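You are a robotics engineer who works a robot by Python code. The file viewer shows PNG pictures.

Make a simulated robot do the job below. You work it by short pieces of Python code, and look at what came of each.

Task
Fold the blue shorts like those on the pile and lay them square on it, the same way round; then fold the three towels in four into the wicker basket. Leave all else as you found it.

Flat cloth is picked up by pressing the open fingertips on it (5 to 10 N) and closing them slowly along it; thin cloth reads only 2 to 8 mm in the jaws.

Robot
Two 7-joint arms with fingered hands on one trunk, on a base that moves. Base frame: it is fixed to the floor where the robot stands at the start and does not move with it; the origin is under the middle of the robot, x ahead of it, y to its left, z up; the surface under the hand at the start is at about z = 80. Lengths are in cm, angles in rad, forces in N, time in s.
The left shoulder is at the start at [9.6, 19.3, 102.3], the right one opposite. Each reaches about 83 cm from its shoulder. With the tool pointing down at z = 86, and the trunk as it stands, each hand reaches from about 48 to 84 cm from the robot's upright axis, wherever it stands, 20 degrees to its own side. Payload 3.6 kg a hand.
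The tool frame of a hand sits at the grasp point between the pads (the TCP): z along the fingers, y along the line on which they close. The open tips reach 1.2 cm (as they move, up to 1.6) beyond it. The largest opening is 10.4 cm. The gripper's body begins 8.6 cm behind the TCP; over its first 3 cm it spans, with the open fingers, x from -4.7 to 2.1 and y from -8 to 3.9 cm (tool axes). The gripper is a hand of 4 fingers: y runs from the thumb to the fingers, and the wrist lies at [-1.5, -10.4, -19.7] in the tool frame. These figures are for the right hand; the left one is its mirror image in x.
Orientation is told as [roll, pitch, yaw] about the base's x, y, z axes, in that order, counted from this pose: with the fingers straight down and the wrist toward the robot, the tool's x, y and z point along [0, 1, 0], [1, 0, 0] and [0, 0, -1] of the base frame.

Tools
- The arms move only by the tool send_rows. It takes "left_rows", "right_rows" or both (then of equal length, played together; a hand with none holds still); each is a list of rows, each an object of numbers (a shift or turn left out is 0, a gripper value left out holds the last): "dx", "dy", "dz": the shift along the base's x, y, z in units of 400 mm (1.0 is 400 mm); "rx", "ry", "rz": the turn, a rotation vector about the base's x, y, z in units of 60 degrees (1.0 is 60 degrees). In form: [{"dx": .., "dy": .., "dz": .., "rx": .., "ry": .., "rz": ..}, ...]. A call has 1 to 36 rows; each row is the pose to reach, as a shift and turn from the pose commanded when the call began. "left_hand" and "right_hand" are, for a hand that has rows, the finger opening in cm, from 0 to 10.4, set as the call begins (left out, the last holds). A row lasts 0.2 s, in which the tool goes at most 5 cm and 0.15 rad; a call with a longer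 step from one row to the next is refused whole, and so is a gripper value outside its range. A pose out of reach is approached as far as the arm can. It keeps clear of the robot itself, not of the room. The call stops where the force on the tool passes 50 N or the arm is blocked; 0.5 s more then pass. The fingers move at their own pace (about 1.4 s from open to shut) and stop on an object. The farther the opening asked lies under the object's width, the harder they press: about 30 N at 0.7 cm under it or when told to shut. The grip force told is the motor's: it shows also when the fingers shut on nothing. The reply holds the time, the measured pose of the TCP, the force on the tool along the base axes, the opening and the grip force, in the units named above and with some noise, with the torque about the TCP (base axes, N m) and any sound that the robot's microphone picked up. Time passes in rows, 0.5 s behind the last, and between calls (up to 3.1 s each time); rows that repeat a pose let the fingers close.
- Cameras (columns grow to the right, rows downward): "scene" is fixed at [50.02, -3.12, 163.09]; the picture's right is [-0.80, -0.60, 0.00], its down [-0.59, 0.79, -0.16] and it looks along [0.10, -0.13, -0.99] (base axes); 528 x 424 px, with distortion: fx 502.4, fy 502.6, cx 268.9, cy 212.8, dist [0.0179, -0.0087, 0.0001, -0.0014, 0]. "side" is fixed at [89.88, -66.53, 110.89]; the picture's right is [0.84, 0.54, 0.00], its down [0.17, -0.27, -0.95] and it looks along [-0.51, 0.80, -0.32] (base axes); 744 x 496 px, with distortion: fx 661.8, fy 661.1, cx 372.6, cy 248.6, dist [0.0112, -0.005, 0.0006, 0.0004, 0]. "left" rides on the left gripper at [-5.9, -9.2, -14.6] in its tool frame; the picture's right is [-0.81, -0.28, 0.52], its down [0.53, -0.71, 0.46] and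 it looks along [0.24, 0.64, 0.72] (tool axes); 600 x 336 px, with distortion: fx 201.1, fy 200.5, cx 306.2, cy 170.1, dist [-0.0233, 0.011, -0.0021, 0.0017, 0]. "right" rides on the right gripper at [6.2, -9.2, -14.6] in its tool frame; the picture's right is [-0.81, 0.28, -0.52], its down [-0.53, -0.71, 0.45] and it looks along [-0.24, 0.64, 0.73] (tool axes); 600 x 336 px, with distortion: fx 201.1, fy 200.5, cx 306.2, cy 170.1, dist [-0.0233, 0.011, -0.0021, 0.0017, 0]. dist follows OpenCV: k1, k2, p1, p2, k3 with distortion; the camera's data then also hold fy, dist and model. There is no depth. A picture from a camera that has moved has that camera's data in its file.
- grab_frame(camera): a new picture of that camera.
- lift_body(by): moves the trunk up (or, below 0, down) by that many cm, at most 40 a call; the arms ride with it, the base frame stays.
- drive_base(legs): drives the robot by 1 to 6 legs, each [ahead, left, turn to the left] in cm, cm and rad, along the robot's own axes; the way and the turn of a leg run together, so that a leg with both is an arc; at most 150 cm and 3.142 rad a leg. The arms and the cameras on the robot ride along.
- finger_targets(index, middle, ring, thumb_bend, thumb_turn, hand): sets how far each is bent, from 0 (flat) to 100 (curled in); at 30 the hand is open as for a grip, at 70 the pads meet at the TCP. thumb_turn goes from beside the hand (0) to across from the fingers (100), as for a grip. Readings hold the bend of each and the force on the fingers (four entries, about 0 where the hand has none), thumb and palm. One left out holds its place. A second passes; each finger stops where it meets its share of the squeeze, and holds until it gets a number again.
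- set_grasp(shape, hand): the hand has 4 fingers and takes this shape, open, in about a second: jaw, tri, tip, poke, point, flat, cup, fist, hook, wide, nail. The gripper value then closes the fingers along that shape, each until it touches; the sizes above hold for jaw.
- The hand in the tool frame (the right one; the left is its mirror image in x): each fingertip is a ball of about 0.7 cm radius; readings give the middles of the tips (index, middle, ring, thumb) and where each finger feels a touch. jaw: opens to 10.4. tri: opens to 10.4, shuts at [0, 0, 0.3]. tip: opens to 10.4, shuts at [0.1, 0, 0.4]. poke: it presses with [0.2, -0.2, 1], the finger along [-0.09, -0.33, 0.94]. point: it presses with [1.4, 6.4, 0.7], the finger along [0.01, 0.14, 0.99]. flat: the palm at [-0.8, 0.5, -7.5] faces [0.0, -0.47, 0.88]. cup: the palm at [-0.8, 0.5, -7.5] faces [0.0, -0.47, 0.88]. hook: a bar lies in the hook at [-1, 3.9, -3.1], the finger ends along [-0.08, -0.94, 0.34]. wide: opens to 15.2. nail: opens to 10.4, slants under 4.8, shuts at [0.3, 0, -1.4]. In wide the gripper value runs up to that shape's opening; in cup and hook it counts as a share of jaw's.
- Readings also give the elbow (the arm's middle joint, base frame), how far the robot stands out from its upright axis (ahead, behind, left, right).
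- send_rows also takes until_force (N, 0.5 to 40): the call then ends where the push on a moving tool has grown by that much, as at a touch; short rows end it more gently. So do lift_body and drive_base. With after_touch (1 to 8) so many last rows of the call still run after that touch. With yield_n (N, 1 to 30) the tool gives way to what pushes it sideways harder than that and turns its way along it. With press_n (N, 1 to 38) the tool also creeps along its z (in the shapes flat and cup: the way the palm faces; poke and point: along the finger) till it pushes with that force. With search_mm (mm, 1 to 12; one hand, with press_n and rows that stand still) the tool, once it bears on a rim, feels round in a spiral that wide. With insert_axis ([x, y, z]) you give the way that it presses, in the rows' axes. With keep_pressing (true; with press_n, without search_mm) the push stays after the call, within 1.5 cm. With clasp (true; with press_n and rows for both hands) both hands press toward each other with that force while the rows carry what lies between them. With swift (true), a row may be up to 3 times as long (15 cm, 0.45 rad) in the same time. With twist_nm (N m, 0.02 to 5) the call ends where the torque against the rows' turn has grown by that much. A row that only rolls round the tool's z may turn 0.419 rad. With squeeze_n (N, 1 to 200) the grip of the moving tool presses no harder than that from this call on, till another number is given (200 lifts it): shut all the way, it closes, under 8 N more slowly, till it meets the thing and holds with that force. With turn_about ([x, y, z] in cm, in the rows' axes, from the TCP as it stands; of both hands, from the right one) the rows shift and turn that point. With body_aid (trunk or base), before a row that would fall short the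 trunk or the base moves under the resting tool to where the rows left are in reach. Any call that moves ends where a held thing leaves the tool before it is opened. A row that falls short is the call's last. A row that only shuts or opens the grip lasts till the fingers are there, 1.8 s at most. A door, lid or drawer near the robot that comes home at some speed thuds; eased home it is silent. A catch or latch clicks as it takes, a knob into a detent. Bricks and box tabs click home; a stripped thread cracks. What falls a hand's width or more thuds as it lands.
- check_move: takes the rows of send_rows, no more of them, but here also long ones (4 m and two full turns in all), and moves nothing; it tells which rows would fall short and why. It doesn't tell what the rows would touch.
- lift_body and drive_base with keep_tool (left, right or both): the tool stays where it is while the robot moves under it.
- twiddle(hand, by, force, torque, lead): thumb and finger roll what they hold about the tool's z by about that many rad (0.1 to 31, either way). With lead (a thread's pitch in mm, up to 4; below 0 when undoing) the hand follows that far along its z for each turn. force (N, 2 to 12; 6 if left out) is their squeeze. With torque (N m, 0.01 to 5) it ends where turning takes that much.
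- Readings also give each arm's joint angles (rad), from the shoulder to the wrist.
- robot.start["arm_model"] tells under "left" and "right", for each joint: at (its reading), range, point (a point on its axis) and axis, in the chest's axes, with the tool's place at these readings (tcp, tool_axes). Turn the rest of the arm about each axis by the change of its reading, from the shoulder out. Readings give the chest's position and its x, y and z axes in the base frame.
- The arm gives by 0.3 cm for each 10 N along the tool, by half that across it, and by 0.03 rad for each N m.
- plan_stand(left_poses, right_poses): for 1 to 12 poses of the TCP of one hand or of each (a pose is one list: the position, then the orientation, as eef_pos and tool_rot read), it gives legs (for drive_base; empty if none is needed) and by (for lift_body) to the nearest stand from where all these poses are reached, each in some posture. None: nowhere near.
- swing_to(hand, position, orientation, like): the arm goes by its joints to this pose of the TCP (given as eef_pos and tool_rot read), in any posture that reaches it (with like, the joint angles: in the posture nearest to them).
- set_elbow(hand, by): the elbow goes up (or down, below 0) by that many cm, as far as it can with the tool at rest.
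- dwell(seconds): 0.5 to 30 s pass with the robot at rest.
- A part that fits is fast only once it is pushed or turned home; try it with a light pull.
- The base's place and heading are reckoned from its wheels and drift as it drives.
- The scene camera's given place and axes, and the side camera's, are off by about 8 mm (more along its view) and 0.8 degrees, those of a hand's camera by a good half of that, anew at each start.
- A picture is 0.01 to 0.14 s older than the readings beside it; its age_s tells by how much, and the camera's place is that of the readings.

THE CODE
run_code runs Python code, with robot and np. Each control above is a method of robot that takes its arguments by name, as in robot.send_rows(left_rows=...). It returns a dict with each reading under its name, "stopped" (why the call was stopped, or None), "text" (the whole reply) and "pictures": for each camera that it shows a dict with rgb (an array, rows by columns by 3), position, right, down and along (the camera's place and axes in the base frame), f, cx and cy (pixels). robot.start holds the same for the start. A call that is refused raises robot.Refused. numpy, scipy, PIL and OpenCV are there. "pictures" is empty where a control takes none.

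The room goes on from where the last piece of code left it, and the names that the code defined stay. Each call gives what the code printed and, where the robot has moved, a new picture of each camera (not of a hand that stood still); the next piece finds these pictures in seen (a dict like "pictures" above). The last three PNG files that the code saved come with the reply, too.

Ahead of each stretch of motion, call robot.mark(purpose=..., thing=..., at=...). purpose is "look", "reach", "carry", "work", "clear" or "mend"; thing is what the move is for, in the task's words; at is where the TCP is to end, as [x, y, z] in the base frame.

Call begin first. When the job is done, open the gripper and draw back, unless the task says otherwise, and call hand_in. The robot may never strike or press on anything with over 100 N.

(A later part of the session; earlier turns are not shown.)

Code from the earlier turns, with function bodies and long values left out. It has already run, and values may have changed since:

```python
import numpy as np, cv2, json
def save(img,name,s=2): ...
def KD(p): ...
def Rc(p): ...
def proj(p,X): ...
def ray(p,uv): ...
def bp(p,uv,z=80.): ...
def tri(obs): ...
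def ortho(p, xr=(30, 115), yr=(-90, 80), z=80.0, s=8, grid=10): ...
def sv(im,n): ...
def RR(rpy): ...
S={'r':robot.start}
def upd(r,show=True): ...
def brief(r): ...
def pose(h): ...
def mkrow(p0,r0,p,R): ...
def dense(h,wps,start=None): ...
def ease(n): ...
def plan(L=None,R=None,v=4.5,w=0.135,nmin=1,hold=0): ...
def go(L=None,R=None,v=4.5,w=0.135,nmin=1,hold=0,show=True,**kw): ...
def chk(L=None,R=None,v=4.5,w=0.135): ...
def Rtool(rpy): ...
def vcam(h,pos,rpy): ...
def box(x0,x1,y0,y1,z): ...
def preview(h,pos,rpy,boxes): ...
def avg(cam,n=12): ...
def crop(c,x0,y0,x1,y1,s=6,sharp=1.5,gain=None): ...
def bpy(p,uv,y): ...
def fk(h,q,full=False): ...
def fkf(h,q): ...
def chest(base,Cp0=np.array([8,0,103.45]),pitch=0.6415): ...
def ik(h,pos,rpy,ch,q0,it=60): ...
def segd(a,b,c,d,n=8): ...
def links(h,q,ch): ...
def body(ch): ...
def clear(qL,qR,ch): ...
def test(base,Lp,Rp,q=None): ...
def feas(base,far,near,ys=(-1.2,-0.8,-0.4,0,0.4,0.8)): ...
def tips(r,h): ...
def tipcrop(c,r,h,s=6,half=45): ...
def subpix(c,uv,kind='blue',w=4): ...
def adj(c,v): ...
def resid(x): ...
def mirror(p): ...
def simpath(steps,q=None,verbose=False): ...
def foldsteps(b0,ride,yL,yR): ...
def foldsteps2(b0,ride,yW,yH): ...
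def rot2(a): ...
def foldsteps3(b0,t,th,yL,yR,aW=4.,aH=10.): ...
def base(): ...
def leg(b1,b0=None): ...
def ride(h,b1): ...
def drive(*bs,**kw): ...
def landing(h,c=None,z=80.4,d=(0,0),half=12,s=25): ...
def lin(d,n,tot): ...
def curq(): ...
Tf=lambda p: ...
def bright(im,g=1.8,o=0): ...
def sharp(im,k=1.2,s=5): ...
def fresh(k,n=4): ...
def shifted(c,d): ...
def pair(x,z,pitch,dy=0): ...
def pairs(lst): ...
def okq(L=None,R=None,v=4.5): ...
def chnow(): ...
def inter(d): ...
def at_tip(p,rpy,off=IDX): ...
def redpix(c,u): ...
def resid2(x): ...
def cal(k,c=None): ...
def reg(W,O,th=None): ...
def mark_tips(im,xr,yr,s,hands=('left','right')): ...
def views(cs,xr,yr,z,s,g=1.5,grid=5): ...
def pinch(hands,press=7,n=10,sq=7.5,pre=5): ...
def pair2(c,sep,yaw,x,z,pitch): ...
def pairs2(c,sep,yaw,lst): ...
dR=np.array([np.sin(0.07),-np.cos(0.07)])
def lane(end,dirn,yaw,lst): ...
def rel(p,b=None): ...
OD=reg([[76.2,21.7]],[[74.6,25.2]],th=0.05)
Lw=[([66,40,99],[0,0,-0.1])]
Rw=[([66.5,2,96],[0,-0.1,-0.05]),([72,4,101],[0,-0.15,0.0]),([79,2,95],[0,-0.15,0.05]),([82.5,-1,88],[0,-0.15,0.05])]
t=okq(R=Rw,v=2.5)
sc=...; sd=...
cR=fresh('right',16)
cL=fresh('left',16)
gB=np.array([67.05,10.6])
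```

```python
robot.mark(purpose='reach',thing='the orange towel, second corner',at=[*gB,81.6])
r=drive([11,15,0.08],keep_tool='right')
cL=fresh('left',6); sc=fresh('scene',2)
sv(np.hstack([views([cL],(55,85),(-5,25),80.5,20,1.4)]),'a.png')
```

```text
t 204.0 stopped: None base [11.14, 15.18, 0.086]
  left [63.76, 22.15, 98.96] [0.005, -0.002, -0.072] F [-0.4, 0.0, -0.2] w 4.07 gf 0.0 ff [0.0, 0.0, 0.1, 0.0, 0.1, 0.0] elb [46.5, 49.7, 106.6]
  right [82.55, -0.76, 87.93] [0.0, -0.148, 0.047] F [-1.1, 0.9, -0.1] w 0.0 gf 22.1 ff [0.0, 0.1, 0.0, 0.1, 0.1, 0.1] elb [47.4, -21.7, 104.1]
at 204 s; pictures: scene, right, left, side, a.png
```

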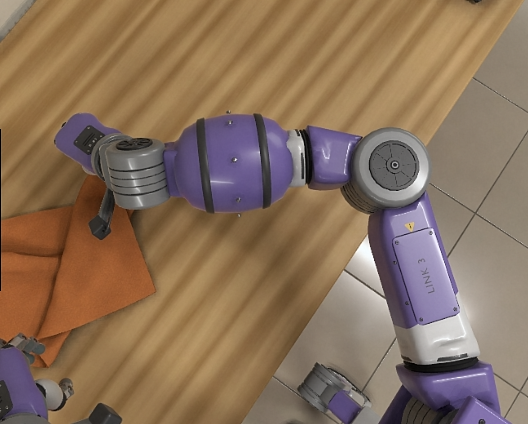

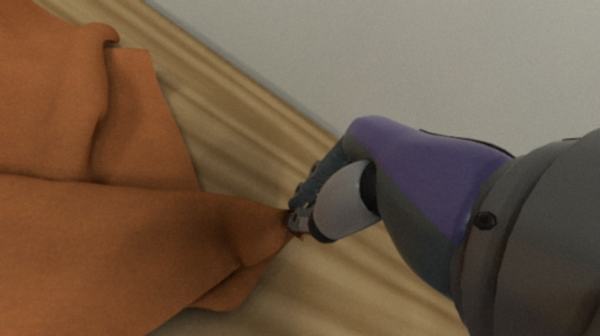

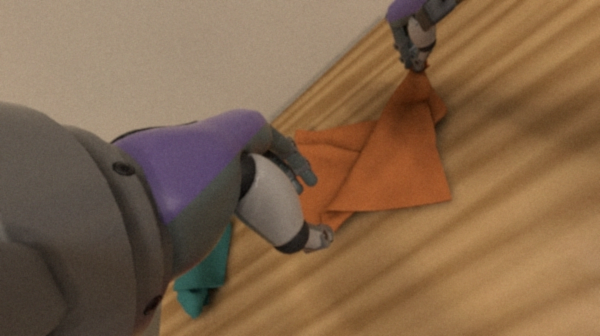

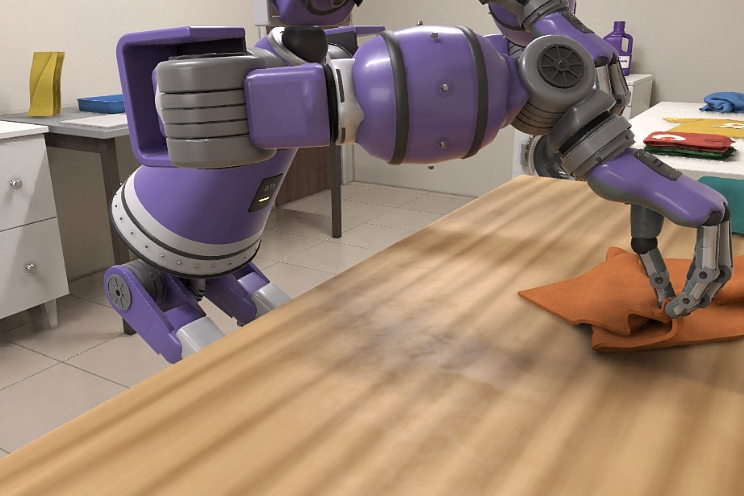

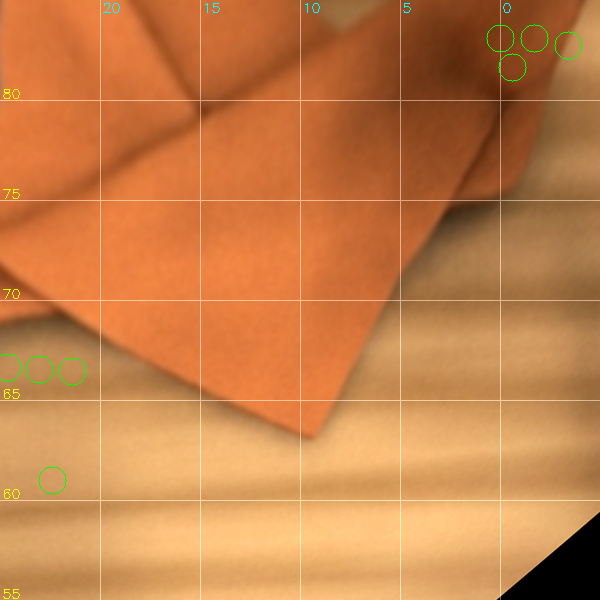

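```python
gB=np.array([66.8,10.3])
Lw=[([65.5,13,88],[0,0,0.08]),([*gB,82.3],[0,0,0.15])]
t=okq(L=Lw); print(t)
if t.startswith('every'):
    r=go(L=Lw,v=3.8)
    robot.mark(purpose='work',thing='pinch the second corner of the orange towel',at=[*gB,81.5])
    r=pinch(['left'],pre=5,n=8)
    Lw=[([66.8,12,88],[0,0,0.05]),([68,21,100],[0,-0.15,-0.2]),([69,25,108],[0,-0.3,-0.3])]; Rw=[([79,-1,93],[0,-0.15,0.05]),([72,1.5,102],[0,-0.2,0.05]),([70.5,4,108],[0,-0.3,0.1])]
    t=okq(Lw,Rw,3); print(t)
    if t.startswith('every'):
        robot.mark(purpose='work',thing='hang the orange towel from two corners',at=Rw[-1][0])
        r=go(L=Lw,R=Rw,v=3,squeeze_n=22,left_hand=0,right_hand=0)
```

```text
every row is in reach
t 206.1 stopped: None base [11.14, 15.17, 0.086]
  left [66.79, 10.23, 82.33] [0.002, 0.003, 0.148] F [-0.7, -0.4, -0.5] w 4.07 gf 0.0 ff [0.0, 0.0, 0.0, 0.0, 0.0, 0.1] elb [50.0, 38.2, 98.9]
  right [82.54, -0.8, 87.95] [0.002, -0.15, 0.049] F [-1.0, 0.7, -0.1] w 0.0 gf 22.5 ff [0.0, 0.0, 0.0, 0.0, 0.1, 0.0] elb [47.4, -21.7, 104.1]
  >> left joints allow a turn about the tool's z of: [2.618, -1.222]
pressed [('left', [66.83, 10.23, 81.36], [-0.2, -0.5, 8.1])]
t 209.8 stopped: None base [11.14, 15.17, 0.086]
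  left [66.82, 10.25, 81.46] [0.0, 0.0, 0.148] F [-0.5, -0.1, 7.2] w 0.0 gf 8.2 ff [0.0, 0.0, 0.0, 0.0, 0.0, 0.0] elb [49.9, 38.3, 98.3]
  right [82.49, -0.81, 87.98] [0.002, -0.15, 0.049] F [-1.2, 0.6, -0.8] w 0.0 gf 21.9 ff [0.1, 0.0, 0.1, 0.0, 0.1, 0.0] elb [47.4, -21.7, 104.1]
  >> left joints allow a turn about the tool's z of: [2.618, -1.222]
every row is in reach
t 212.9 stopped: None base [11.14, 15.17, 0.086]
  left [68.96, 25.01, 107.59] [0.002, -0.299, -0.298] F [-0.4, -1.5, -0.5] w 0.0 gf 21.8 ff [0.0, 0.0, 0.1, 0.0, 0.1, 0.0] elb [44.1, 53.2, 107.8]
  right [70.53, 4.06, 107.93] [-0.003, -0.293, 0.099] F [-0.9, 2.0, -0.8] w 0.0 gf 22.3 ff [0.0, 0.0, 0.0, 0.0, 0.1, 0.1] elb [44.2, -23.2, 112.3]
  >> left joints allow a turn about the tool's z of: [2.094, -2.269] | right joints allow a turn about the tool's z of: [1.571, -0.698]
at 213 s; pictures: scene, right, left, side
```

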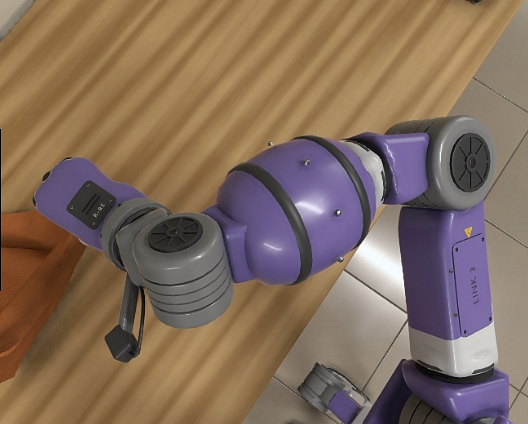

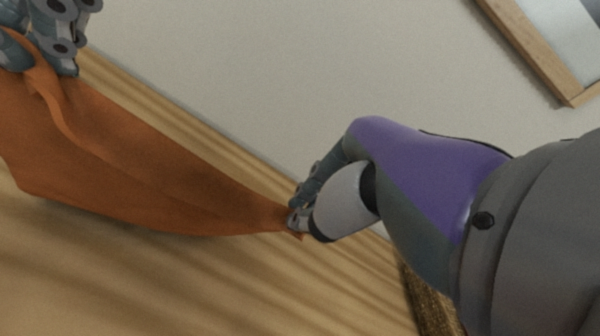

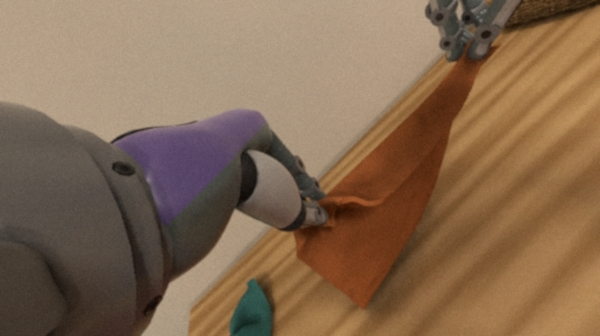

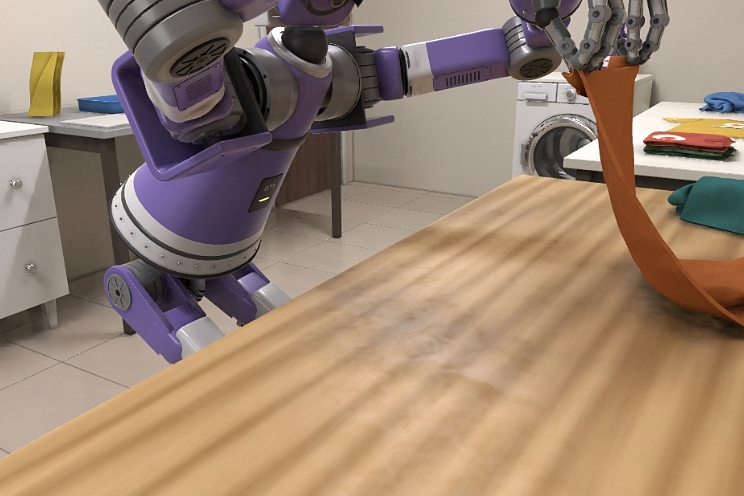

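```python
cR=fresh('right',10); cL=fresh('left',10); sd=fresh('side',3)
sv(crop(cR,0,0,340,270,4,1.2,(10,2.3)),'a.png')
sv(np.hstack([crop(cL,270,20,520,320,3,1.2,(10,2.0)),crop(sd,530,40,744,340,3,1.0,(0,1.6))]),'b.png')
```

```text
at 213 s; pictures: a.png, b.png
```

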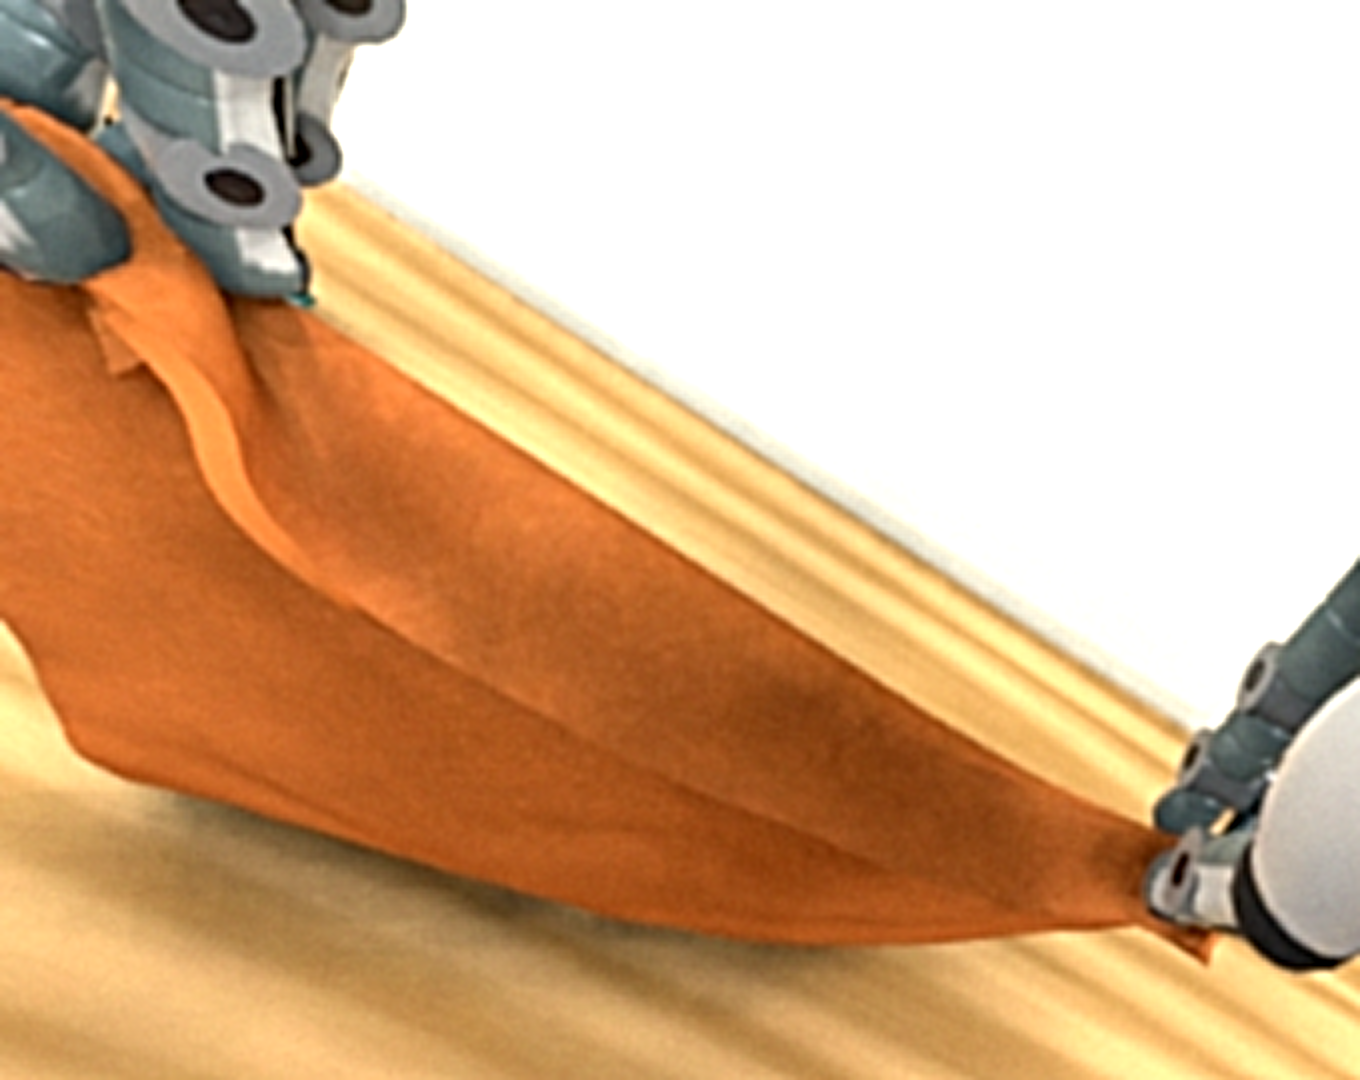

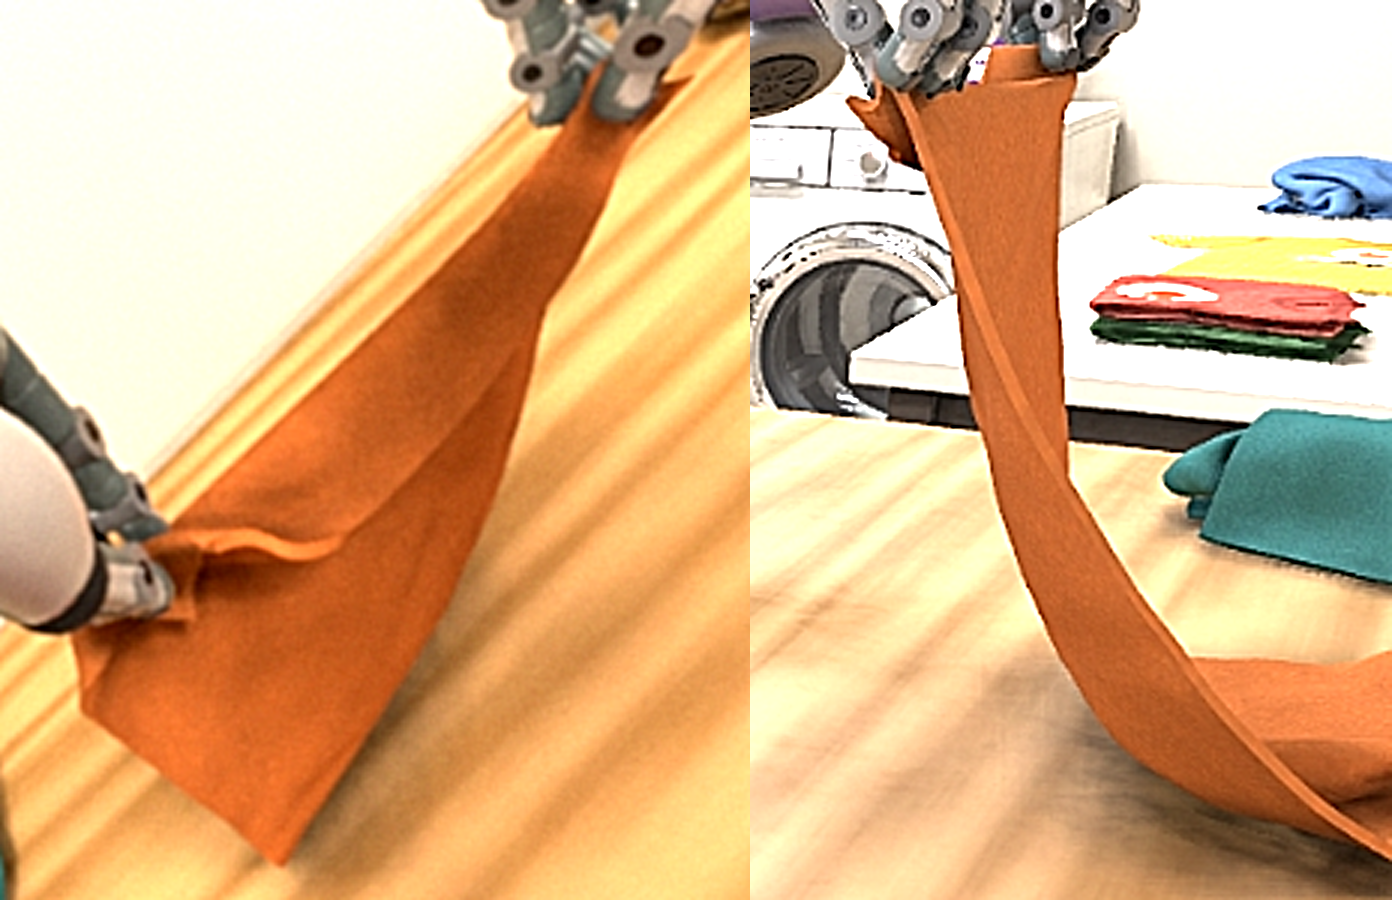

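```python
Lw=[([71,25,120],[0,-0.55,-0.25]),([72,25,132],[0,-0.8,-0.2])]; Rw=[([72.5,4,120],[0,-0.55,0.1]),([73.5,4,132],[0,-0.8,0.1])]
t=okq(Lw,Rw,3.5); print(t)
if t.startswith('every'):
    robot.mark(purpose='work',thing='hang the orange towel free to open its pleats',at=Rw[-1][0])
    r=go(L=Lw,R=Rw,v=3.5,hold=2)
    sd=fresh('side',1); sv(crop(sd,500,0,744,340,3,1.0,(0,1.6)),'b.png')
```

```text
every row is in reach
t 215.7 stopped: None base [11.14, 15.17, 0.086]
  left [72.04, 25.01, 132.05] [-0.007, -0.798, -0.195] F [-0.5, -1.6, -0.7] w 0.0 gf 22.1 ff [0.1, 0.0, 0.0, 0.0, 0.0, 0.1] elb [43.4, 48.5, 116.9]
  right [73.53, 3.99, 132.02] [-0.002, -0.806, 0.1] F [-0.7, 3.9, -1.1] w 0.0 gf 22.1 ff [0.0, 0.0, 0.0, 0.0, 0.0, 0.0] elb [45.9, -17.9, 116.6]
  >> left joints allow a turn about the tool's z of: [1.396, -1.571] | right joints allow a turn about the tool's z of: [1.222, -0.524]
at 216 s; pictures: scene, right, left, side, b.png
```

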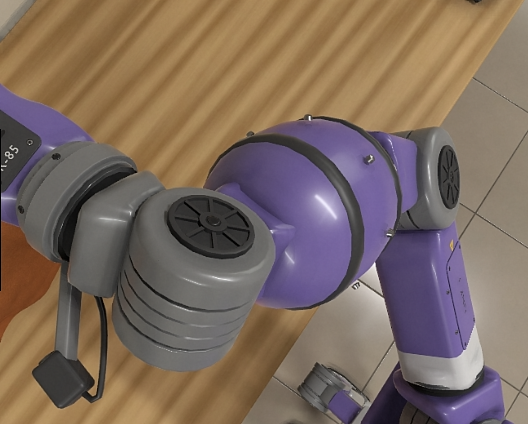

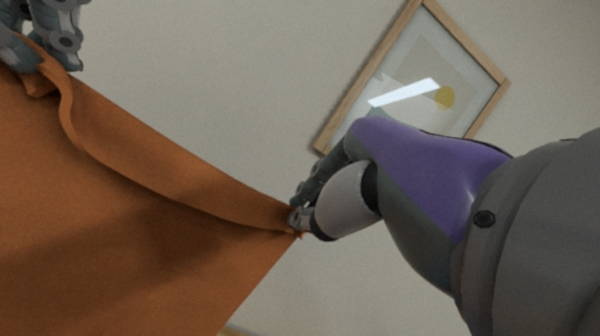

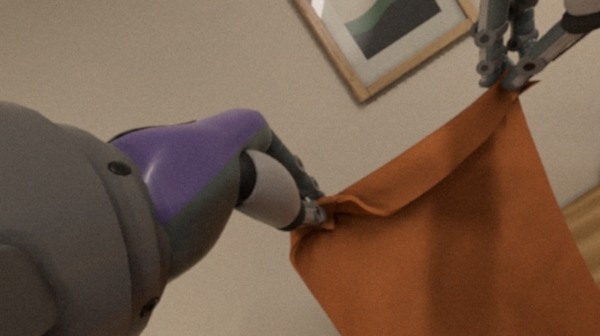

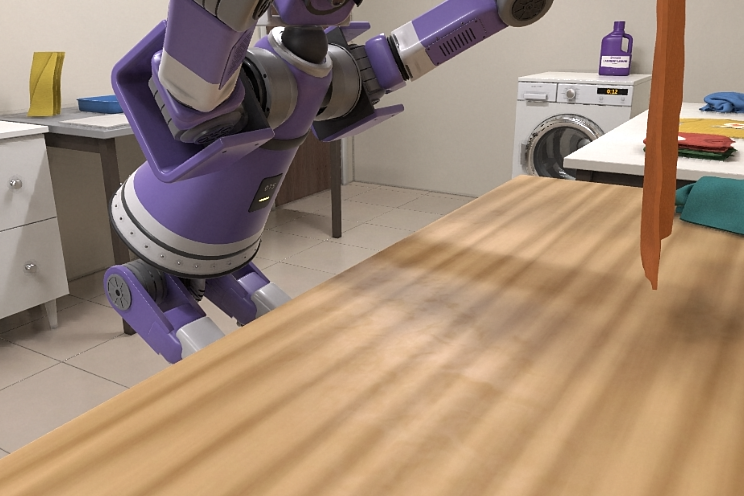

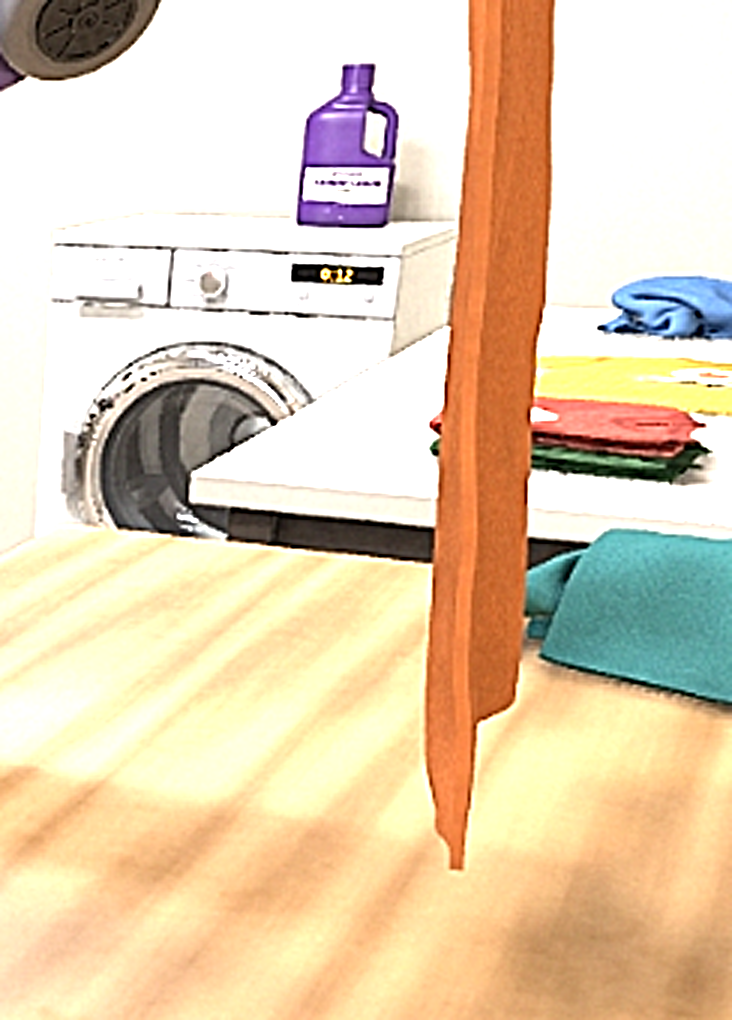

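```python
import inspect
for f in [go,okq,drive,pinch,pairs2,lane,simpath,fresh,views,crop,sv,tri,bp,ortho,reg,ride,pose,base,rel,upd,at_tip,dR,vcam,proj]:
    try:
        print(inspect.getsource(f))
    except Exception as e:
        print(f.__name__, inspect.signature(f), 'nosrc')
print(pose('left'),pose('right'),base(),OD)
cs=fresh('scene',3); cd=fresh('side',3)
sv(crop(cs,0,0,528,424,2),'a.png'); sv(crop(cd,0,0,744,496,1.6),'b.png')
```

```text
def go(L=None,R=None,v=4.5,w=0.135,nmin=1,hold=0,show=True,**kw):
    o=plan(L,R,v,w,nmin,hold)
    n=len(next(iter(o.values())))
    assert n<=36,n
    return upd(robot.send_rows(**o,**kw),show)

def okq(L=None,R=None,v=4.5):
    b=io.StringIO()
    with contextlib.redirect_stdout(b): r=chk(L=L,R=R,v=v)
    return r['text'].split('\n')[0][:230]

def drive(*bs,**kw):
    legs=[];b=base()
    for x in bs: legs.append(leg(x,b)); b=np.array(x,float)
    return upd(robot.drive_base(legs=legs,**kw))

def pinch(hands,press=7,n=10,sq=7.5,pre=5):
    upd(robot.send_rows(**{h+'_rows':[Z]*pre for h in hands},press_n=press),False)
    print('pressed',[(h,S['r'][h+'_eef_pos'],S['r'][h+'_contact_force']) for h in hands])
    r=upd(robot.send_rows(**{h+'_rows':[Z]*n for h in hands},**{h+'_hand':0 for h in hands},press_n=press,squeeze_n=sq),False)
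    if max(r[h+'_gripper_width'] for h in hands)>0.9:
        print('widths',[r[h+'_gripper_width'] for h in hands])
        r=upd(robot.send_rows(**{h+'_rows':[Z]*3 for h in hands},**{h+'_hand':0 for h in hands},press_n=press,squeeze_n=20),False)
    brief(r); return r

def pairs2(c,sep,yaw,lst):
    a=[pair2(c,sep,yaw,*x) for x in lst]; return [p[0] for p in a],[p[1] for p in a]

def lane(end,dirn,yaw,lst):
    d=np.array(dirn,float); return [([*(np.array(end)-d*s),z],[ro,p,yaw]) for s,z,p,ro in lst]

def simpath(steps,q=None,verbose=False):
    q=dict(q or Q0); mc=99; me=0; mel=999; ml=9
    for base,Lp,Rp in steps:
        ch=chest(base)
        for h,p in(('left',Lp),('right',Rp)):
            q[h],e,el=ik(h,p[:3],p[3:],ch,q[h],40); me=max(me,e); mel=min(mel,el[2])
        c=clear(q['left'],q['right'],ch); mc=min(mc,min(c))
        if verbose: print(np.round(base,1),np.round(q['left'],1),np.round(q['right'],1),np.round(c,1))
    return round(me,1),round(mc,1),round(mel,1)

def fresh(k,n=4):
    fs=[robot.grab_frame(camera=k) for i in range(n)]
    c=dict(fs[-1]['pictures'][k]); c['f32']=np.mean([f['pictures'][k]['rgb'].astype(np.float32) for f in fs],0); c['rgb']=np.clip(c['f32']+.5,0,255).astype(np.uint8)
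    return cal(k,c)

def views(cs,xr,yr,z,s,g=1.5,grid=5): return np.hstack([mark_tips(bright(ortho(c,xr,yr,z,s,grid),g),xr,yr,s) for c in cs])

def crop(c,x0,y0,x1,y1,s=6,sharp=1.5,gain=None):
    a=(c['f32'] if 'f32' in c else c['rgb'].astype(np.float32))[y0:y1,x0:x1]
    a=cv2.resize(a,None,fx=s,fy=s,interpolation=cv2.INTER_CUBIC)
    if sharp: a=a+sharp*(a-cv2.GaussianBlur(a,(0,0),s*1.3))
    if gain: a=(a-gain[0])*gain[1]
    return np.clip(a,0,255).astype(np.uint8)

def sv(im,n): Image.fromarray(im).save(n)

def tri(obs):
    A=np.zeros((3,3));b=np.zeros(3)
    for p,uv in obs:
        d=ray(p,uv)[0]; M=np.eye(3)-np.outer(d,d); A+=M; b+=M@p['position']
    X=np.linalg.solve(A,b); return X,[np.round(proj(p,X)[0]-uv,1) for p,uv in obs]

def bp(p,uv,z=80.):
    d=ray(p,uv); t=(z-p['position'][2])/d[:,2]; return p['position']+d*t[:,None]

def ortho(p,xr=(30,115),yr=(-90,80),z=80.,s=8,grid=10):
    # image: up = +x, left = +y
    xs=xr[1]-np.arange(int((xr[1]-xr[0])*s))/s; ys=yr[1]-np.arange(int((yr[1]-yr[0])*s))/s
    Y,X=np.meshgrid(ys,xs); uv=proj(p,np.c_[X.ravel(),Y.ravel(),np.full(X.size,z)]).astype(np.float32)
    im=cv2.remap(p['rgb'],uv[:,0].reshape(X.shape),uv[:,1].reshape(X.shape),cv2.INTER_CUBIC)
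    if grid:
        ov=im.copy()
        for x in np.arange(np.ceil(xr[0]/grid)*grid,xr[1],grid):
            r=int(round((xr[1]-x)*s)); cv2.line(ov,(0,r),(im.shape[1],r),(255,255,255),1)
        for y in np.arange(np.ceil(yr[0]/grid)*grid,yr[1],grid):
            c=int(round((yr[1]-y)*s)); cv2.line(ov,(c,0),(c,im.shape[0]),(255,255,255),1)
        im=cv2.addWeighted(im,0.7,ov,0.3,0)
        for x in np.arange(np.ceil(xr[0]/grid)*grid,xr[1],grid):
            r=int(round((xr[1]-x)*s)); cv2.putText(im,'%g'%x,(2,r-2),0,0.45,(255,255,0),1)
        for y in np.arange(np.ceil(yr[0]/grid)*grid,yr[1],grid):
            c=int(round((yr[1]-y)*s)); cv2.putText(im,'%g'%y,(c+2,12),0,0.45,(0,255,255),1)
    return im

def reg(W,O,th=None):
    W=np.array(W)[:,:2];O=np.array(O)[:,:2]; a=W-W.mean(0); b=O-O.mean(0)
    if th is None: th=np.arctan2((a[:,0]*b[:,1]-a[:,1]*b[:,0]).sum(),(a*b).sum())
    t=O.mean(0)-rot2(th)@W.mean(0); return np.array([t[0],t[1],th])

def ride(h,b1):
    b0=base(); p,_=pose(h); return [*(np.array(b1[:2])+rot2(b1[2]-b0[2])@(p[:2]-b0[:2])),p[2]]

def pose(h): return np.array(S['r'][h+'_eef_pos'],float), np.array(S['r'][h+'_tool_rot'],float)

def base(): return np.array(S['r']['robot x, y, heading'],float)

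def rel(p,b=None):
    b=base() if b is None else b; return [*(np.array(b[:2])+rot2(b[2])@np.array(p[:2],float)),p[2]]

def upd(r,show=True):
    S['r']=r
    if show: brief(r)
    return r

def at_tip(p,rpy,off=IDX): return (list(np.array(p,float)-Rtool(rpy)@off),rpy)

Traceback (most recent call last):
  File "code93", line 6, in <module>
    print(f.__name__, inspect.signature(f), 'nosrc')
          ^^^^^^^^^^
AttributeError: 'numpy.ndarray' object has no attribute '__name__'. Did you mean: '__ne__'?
at 216 s; pictures: none, as the robot has not moved
```

```python
print(pose('left'),pose('right'),base(),OD,dR)
cs=fresh('scene',3); cd=fresh('side',3)
sv(crop(cs,0,0,528,424,2),'a.png'); sv(crop(cd,0,0,744,496,1.6),'b.png')
cl=fresh('left',2); cr=fresh('right',2)
sv(np.vstack([crop(cl,0,0,600,336,1.6),crop(cr,0,0,600,336,1.6)]),'c.png')
```

```text
(array([ 72.04,  25.01, 132.05]), array([-0.007, -0.798, -0.195])) (array([ 73.53,   3.99, 132.02]), array([-0.002, -0.806,  0.1  ])) [11.14  15.17   0.086] [-0.42022187 -0.28129335  0.05      ] [ 0.06994285 -0.997551  ]
at 220 s; pictures: a.png, b.png, c.png
```

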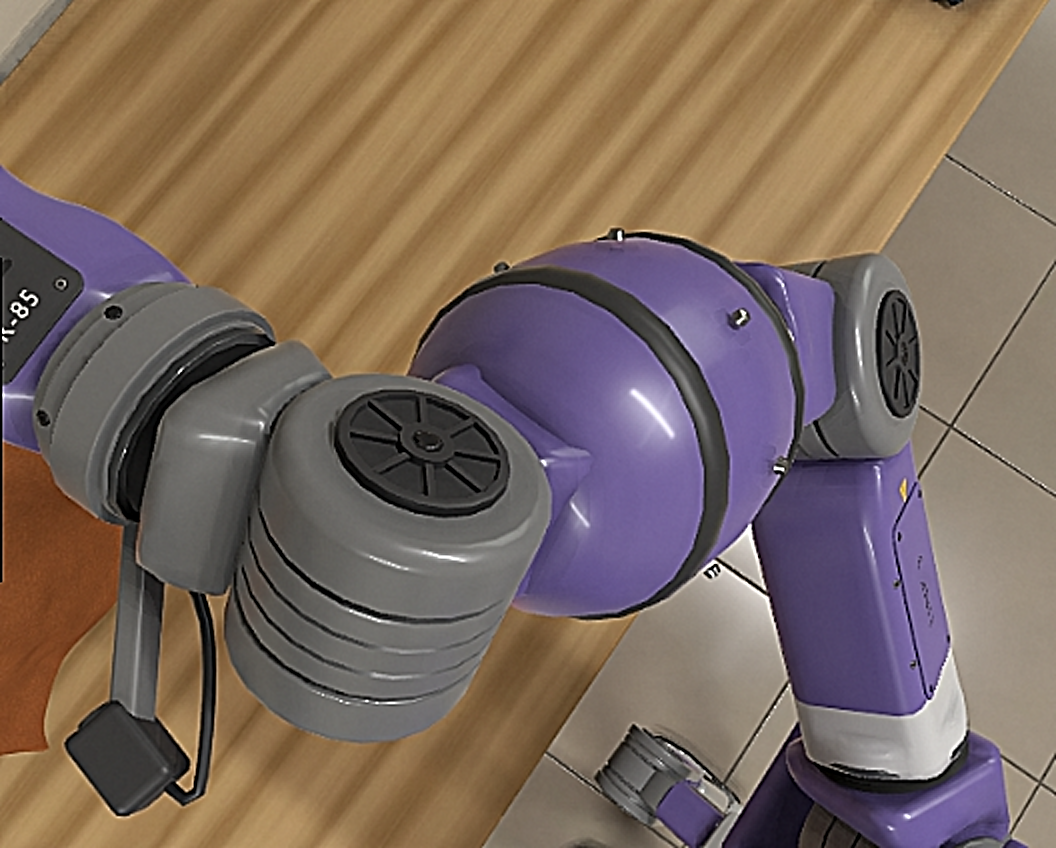

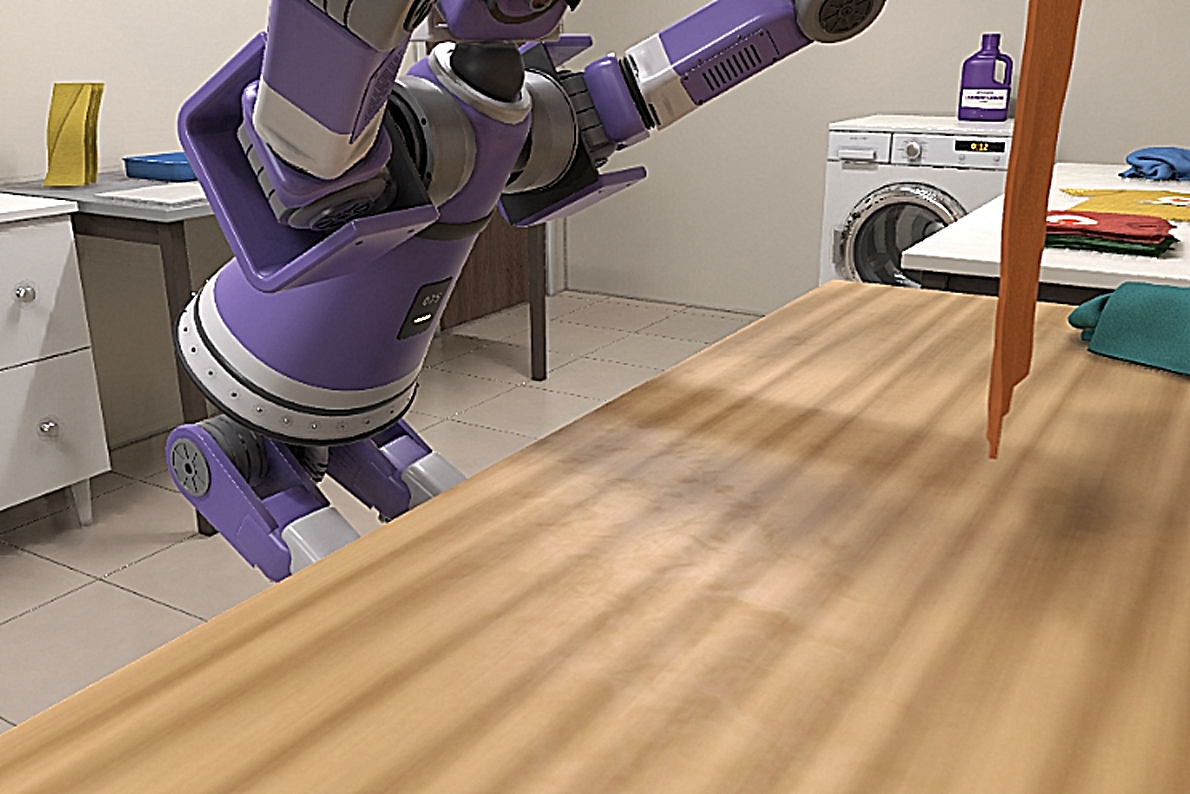

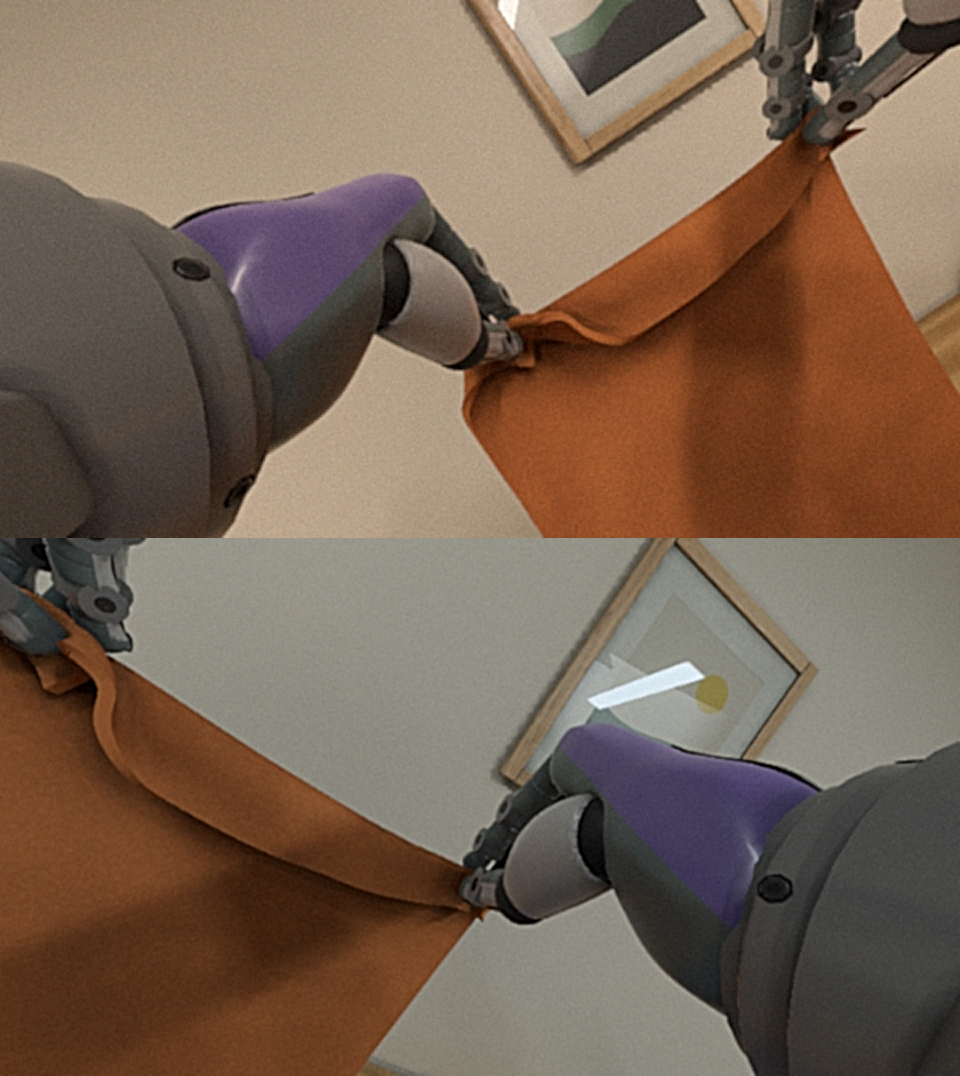

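```python
print(S['r']['text'])
print(bpy(cd,[(621,287)],2.0),bpy(cd,[(642,233)],28.0),bpy(cd,[(631,257)],15.0))
q0=curq()
def pr(xc,y,z,pitch,yl=-1.77,yr=-1.45): return ([xc+10.5,y,z,0,pitch,yl],[xc-10.5,y,z,0,pitch,yr])
for hd in(-0.9,-1.1,-1.3):
  for xc in (60,):
    for z,pitch in((128,-0.8),(115,-0.7),(100,-0.55),(90,-0.4),(83,-0.3)):
        out=[]
        for dy in(-70,-65,-60,-55,-50,-45,-40,-35,-30):
            b=(27,0,hd)
            cur=[np.r_[rel([61.5,4.6,132],b),0,-0.8,hd-0.28],np.r_[rel([61.2,-16.5,132],b),0,-0.8,hd]]
            T=pr(xc,dy,z,pitch)
            st=[(b,cur[0]+(np.array(T[0])-cur[0])*t,cur[1]+(np.array(T[1])-cur[1])*t) for t in(0.33,0.66,1,1)]
            out.append((dy,)+simpath(st,q0))
        print(hd,xc,z,' '.join('%d:%.0f/%.0f/%.0f'%o for o in out))
```

```text
time_s: 215.7
left_eef_pos: [72.04, 25.01, 132.05]
left_tool_rot: [-0.007, -0.798, -0.195]
left_contact_force: [-0.5, -1.6, -0.7]
left_mean force: [-0.59, -1.39, -0.45]
left_torque: [0.01, -0.03, 0.07]
left_gripper_width: 0.0
left_finger_force: 22.1
left_shape: jaw
left_bend: [66.0, 70.0, 72.0, 70.0, 100.0]
left_finger forces: [0.1, 0.0, 0.0, 0.0, 0.0, 0.1]
left_fingertips: [[-0.58, 0.66, 0.54], [1.09, 0.58, 0.49], [2.64, -0.15, 0.0], [-0.02, -1.04, 0.42]]
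left_joint angles: [2.677, 0.435, -0.958, 1.457, 0.934, -1.33, 0.698]
left_elbow: [43.4, 48.5, 116.9]
right_eef_pos: [73.53, 3.99, 132.02]
right_tool_rot: [-0.002, -0.806, 0.1]
right_contact_force: [-0.7, 3.9, -1.1]
right_mean force: [-0.53, 3.72, -0.93]
right_torque: [-0.06, -0.13, -0.41]
right_gripper_width: 0.0
right_finger_force: 22.1
right_shape: jaw
right_bend: [67.0, 70.0, 72.0, 70.0, 100.0]
right_finger forces: [0.0, 0.0, 0.0, 0.0, 0.0, 0.0]
right_fingertips: [[0.69, 0.64, 0.54], [-0.96, 0.49, 0.55], [-2.67, 0.03, 0.05], [0.2, -0.92, 0.31]]
right_joint angles: [2.728, 0.649, -1.03, 1.557, -2.262, 1.442, -2.398]
right_elbow: [45.9, -17.9, 116.6]
left joints allow a turn about the tool's z of: [1.396, -1.571]
right joints allow a turn about the tool's z of: [1.222, -0.524]
trunk travel left (down, up): [-25.0, 28.6]
robot x, y, heading: [11.14, 15.17, 0.086]
stands out: [64.0, 29.0, 38.0, 44.0]
chest position: [19.06, 16.03, 103.5]
chest axes: [[0.7984, 0.0695, -0.5981], [-0.0868, 0.9962, -0.0001], [0.5959, 0.052, 0.8014]]
[[77.30718576  2.         86.53768442]] [[73.02979863 28.         84.72310069]] [[74.9570846  15.         85.45853208]]
-0.9 60 128 -70:10/4/113 -65:5/4/115 -60:1/7/114 -55:0/8/114 -50:2/5/112 -45:5/3/111 -40:8/2/110 -35:12/0/109 -30:15/-1/108
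-0.9 60 115 -70:5/7/109 -65:0/8/110 -60:0/8/108 -55:0/4/106 -50:1/0/105 -45:4/-2/104 -40:7/-5/103 -35:10/-7/102 -30:13/-9/102
-0.9 60 100 -70:4/7/104 -65:0/8/103 -60:0/8/101 -55:0/6/100 -50:0/3/99 -45:0/-1/98 -40:0/-5/98 -35:2/-7/98 -30:4/-8/100
-0.9 60 90 -70:5/6/100 -65:0/8/100 -60:0/8/98 -55:0/7/97 -50:0/4/96 -45:0/1/96 -40:0/-2/96 -35:0/-5/97 -30:0/-8/98
-0.9 60 83 -70:6/6/98 -65:0/8/98 -60:0/8/96 -55:0/8/95 -50:0/6/94 -45:0/3/94 -40:0/-0/94 -35:0/-3/95 -30:0/-5/97
-1.1 60 128 -70:6/7/115 -65:1/8/114 -60:0/8/113 -55:0/5/112 -50:0/2/110 -45:2/0/109 -40:5/-1/108 -35:9/-2/108 -30:12/-3/107
-1.1 60 115 -70:1/8/110 -65:0/8/108 -60:0/8/106 -55:0/4/104 -50:0/-1/104 -45:0/-4/103 -40:4/-6/103 -35:7/-8/103 -30:10/-9/104
-1.1 60 100 -70:0/8/104 -65:0/8/101 -60:0/8/100 -55:0/5/99 -50:0/2/99 -45:0/-2/99 -40:0/-5/100 -35:0/-8/103 -30:2/-10/103
-1.1 60 90 -70:0/8/101 -65:0/8/98 -60:0/8/97 -55:0/6/97 -50:0/3/97 -45:0/-0/97 -40:0/-3/99 -35:0/-6/101 -30:0/-9/102
-1.1 60 83 -70:1/8/98 -65:0/8/96 -60:0/8/95 -55:0/8/95 -50:0/5/95 -45:0/2/96 -40:0/-1/97 -35:0/-4/100 -30:0/-6/101
-1.3 60 128 -70:2/5/114 -65:0/6/113 -60:0/4/112 -55:0/2/110 -50:0/0/109 -45:0/-2/108 -40:2/-3/107 -35:6/-4/107 -30:9/-5/106
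-1.3 60 115 -70:0/9/108 -65:0/8/106 -60:0/6/104 -55:0/2/104 -50:0/-1/103 -45:0/-5/103 -40:1/-7/104 -35:4/-9/105 -30:7/-10/106
-1.3 60 100 -70:0/9/101 -65:0/9/100 -60:0/7/100 -55:0/4/100 -50:0/0/101 -45:0/-3/103 -40:0/-6/103 -35:0/-8/104 -30:1/-11/104
-1.3 60 90 -70:0/8/98 -65:0/8/97 -60:0/8/97 -55:0/5/98 -50:0/2/99 -45:0/-1/102 -40:0/-4/102 -35:0/-7/103 -30:0/-9/104
-1.3 60 83 -70:0/8/97 -65:0/8/96 -60:0/8/96 -55:0/7/96 -50:0/4/98 -45:0/1/99 -40:0/-2/102 -35:0/-4/103 -30:0/-7/104
at 220 s; pictures: none, as the robot has not moved
```

```python
def scan(hd,bx,xc,yl,yr,sg=1,dys=(70,60,50,40,30,20,10,0)):
    for z,pitch in((128,-0.8),(115,-0.65),(100,-0.5),(90,-0.35),(83,-0.2)):
        out=[]
        for dy in dys:
            b=(bx,0,hd)
            cur=[np.r_[rel([61.5,4.6,132],b),0,-0.8,hd-0.28],np.r_[rel([61.2,-16.5,132],b),0,-0.8,hd]]
            T=([xc-10.5*sg,dy,z,0,pitch,yl],[xc+10.5*sg,dy,z,0,pitch,yr])
            st=[(b,cur[0]+(np.array(T[0])-cur[0])*t,cur[1]+(np.array(T[1])-cur[1])*t) for t in(0.33,0.66,1,1)]
            out.append((dy,)+simpath(st,q0))
        print(hd,bx,xc,z,' '.join('%d:%.0f/%.0f/%.0f'%o for o in out))
scan(0.0,10,70,0.7,1.3,dys=(40,30,20,10,0,-10,-20))
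scan(0.4,15,65,0.9,1.4,dys=(60,50,40,30,20,10,0))
scan(0.7,22,62,1.0,1.45,dys=(70,60,50,40,30,20))
scan(1.0,27,60,1.05,1.5,dys=(70,65,60,55,50,45,40,35,30))
```

```text
0.0 10 70 128 40:16/1/113 30:15/5/112 20:15/5/115 10:18/4/108 0:17/-6/107 -10:18/-6/105 -20:23/-6/104
0.0 10 70 115 40:15/4/107 30:15/5/113 20:16/3/108 10:17/1/104 0:18/-0/103 -10:18/-4/107 -20:24/-5/97
0.0 10 70 100 40:13/5/103 30:13/5/104 20:15/1/106 10:16/-1/104 0:14/-2/103 -10:18/-3/104 -20:9/-6/106
0.0 10 70 90 40:14/4/102 30:13/5/101 20:16/2/104 10:12/0/103 0:18/0/107 -10:6/-4/104 -20:8/-8/104
0.0 10 70 83 40:15/2/100 30:13/5/99 20:13/4/101 10:15/2/104 0:14/2/106 -10:6/-3/104 -20:8/-10/99
0.4 15 65 128 60:14/2/112 50:10/7/115 40:9/7/114 30:8/3/114 20:9/0/111 10:12/-2/105 0:14/-6/100
0.4 15 65 115 60:12/5/107 50:9/7/109 40:7/3/109 30:6/-3/110 20:8/-5/106 10:12/-6/95 0:16/-6/92
0.4 15 65 100 60:11/6/102 50:8/7/103 40:6/4/105 30:4/-2/105 20:4/-6/104 10:7/-8/104 0:13/-8/100
0.4 15 65 90 60:12/5/100 50:9/7/100 40:7/5/100 30:4/-0/103 20:4/-4/102 10:7/-6/102 0:10/-6/102
0.4 15 65 83 60:13/4/99 50:10/6/98 40:7/7/98 30:6/2/102 20:6/-2/101 10:9/-4/101 0:8/-4/103
0.7 22 62 128 70:12/1/112 60:5/8/114 50:1/8/115 40:0/2/112 30:6/-1/111 20:12/-3/109
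0.7 22 62 115 70:9/6/107 60:3/8/108 50:0/6/108 40:0/-4/107 30:4/-9/105 20:9/-10/104
0.7 22 62 100 70:8/7/102 60:2/8/102 50:0/6/102 40:0/-2/101 30:0/-9/100 20:2/-12/100
0.7 22 62 90 70:8/6/99 60:2/8/99 50:0/7/99 40:0/1/98 30:0/-5/98 20:0/-10/100
0.7 22 62 83 70:10/5/98 60:4/7/98 50:0/8/97 40:0/3/96 30:0/-3/96 20:0/-7/98
1.0 27 60 128 70:4/9/114 65:2/9/114 60:0/9/114 55:0/9/113 50:0/5/112 45:0/2/112 40:0/-0/111 35:2/-2/110 30:5/-2/110
1.0 27 60 115 70:2/9/108 65:0/9/108 60:0/9/108 55:0/6/108 50:0/1/107 45:0/-4/106 40:0/-8/106 35:0/-11/105 30:3/-12/105
1.0 27 60 100 70:1/9/102 65:0/9/102 60:0/9/102 55:0/7/102 50:0/3/101 45:0/-1/101 40:0/-5/101 35:0/-9/102 30:0/-12/103
1.0 27 60 90 70:2/9/99 65:0/9/99 60:0/9/99 55:0/8/99 50:0/5/98 45:0/2/98 40:0/-2/99 35:0/-5/100 30:0/-8/102
1.0 27 60 83 70:3/8/97 65:0/9/97 60:0/9/96 55:0/9/96 50:0/6/97 45:0/3/97 40:0/0/97 35:0/-3/98 30:0/-6/100
at 220 s; pictures: none, as the robot has not moved
```

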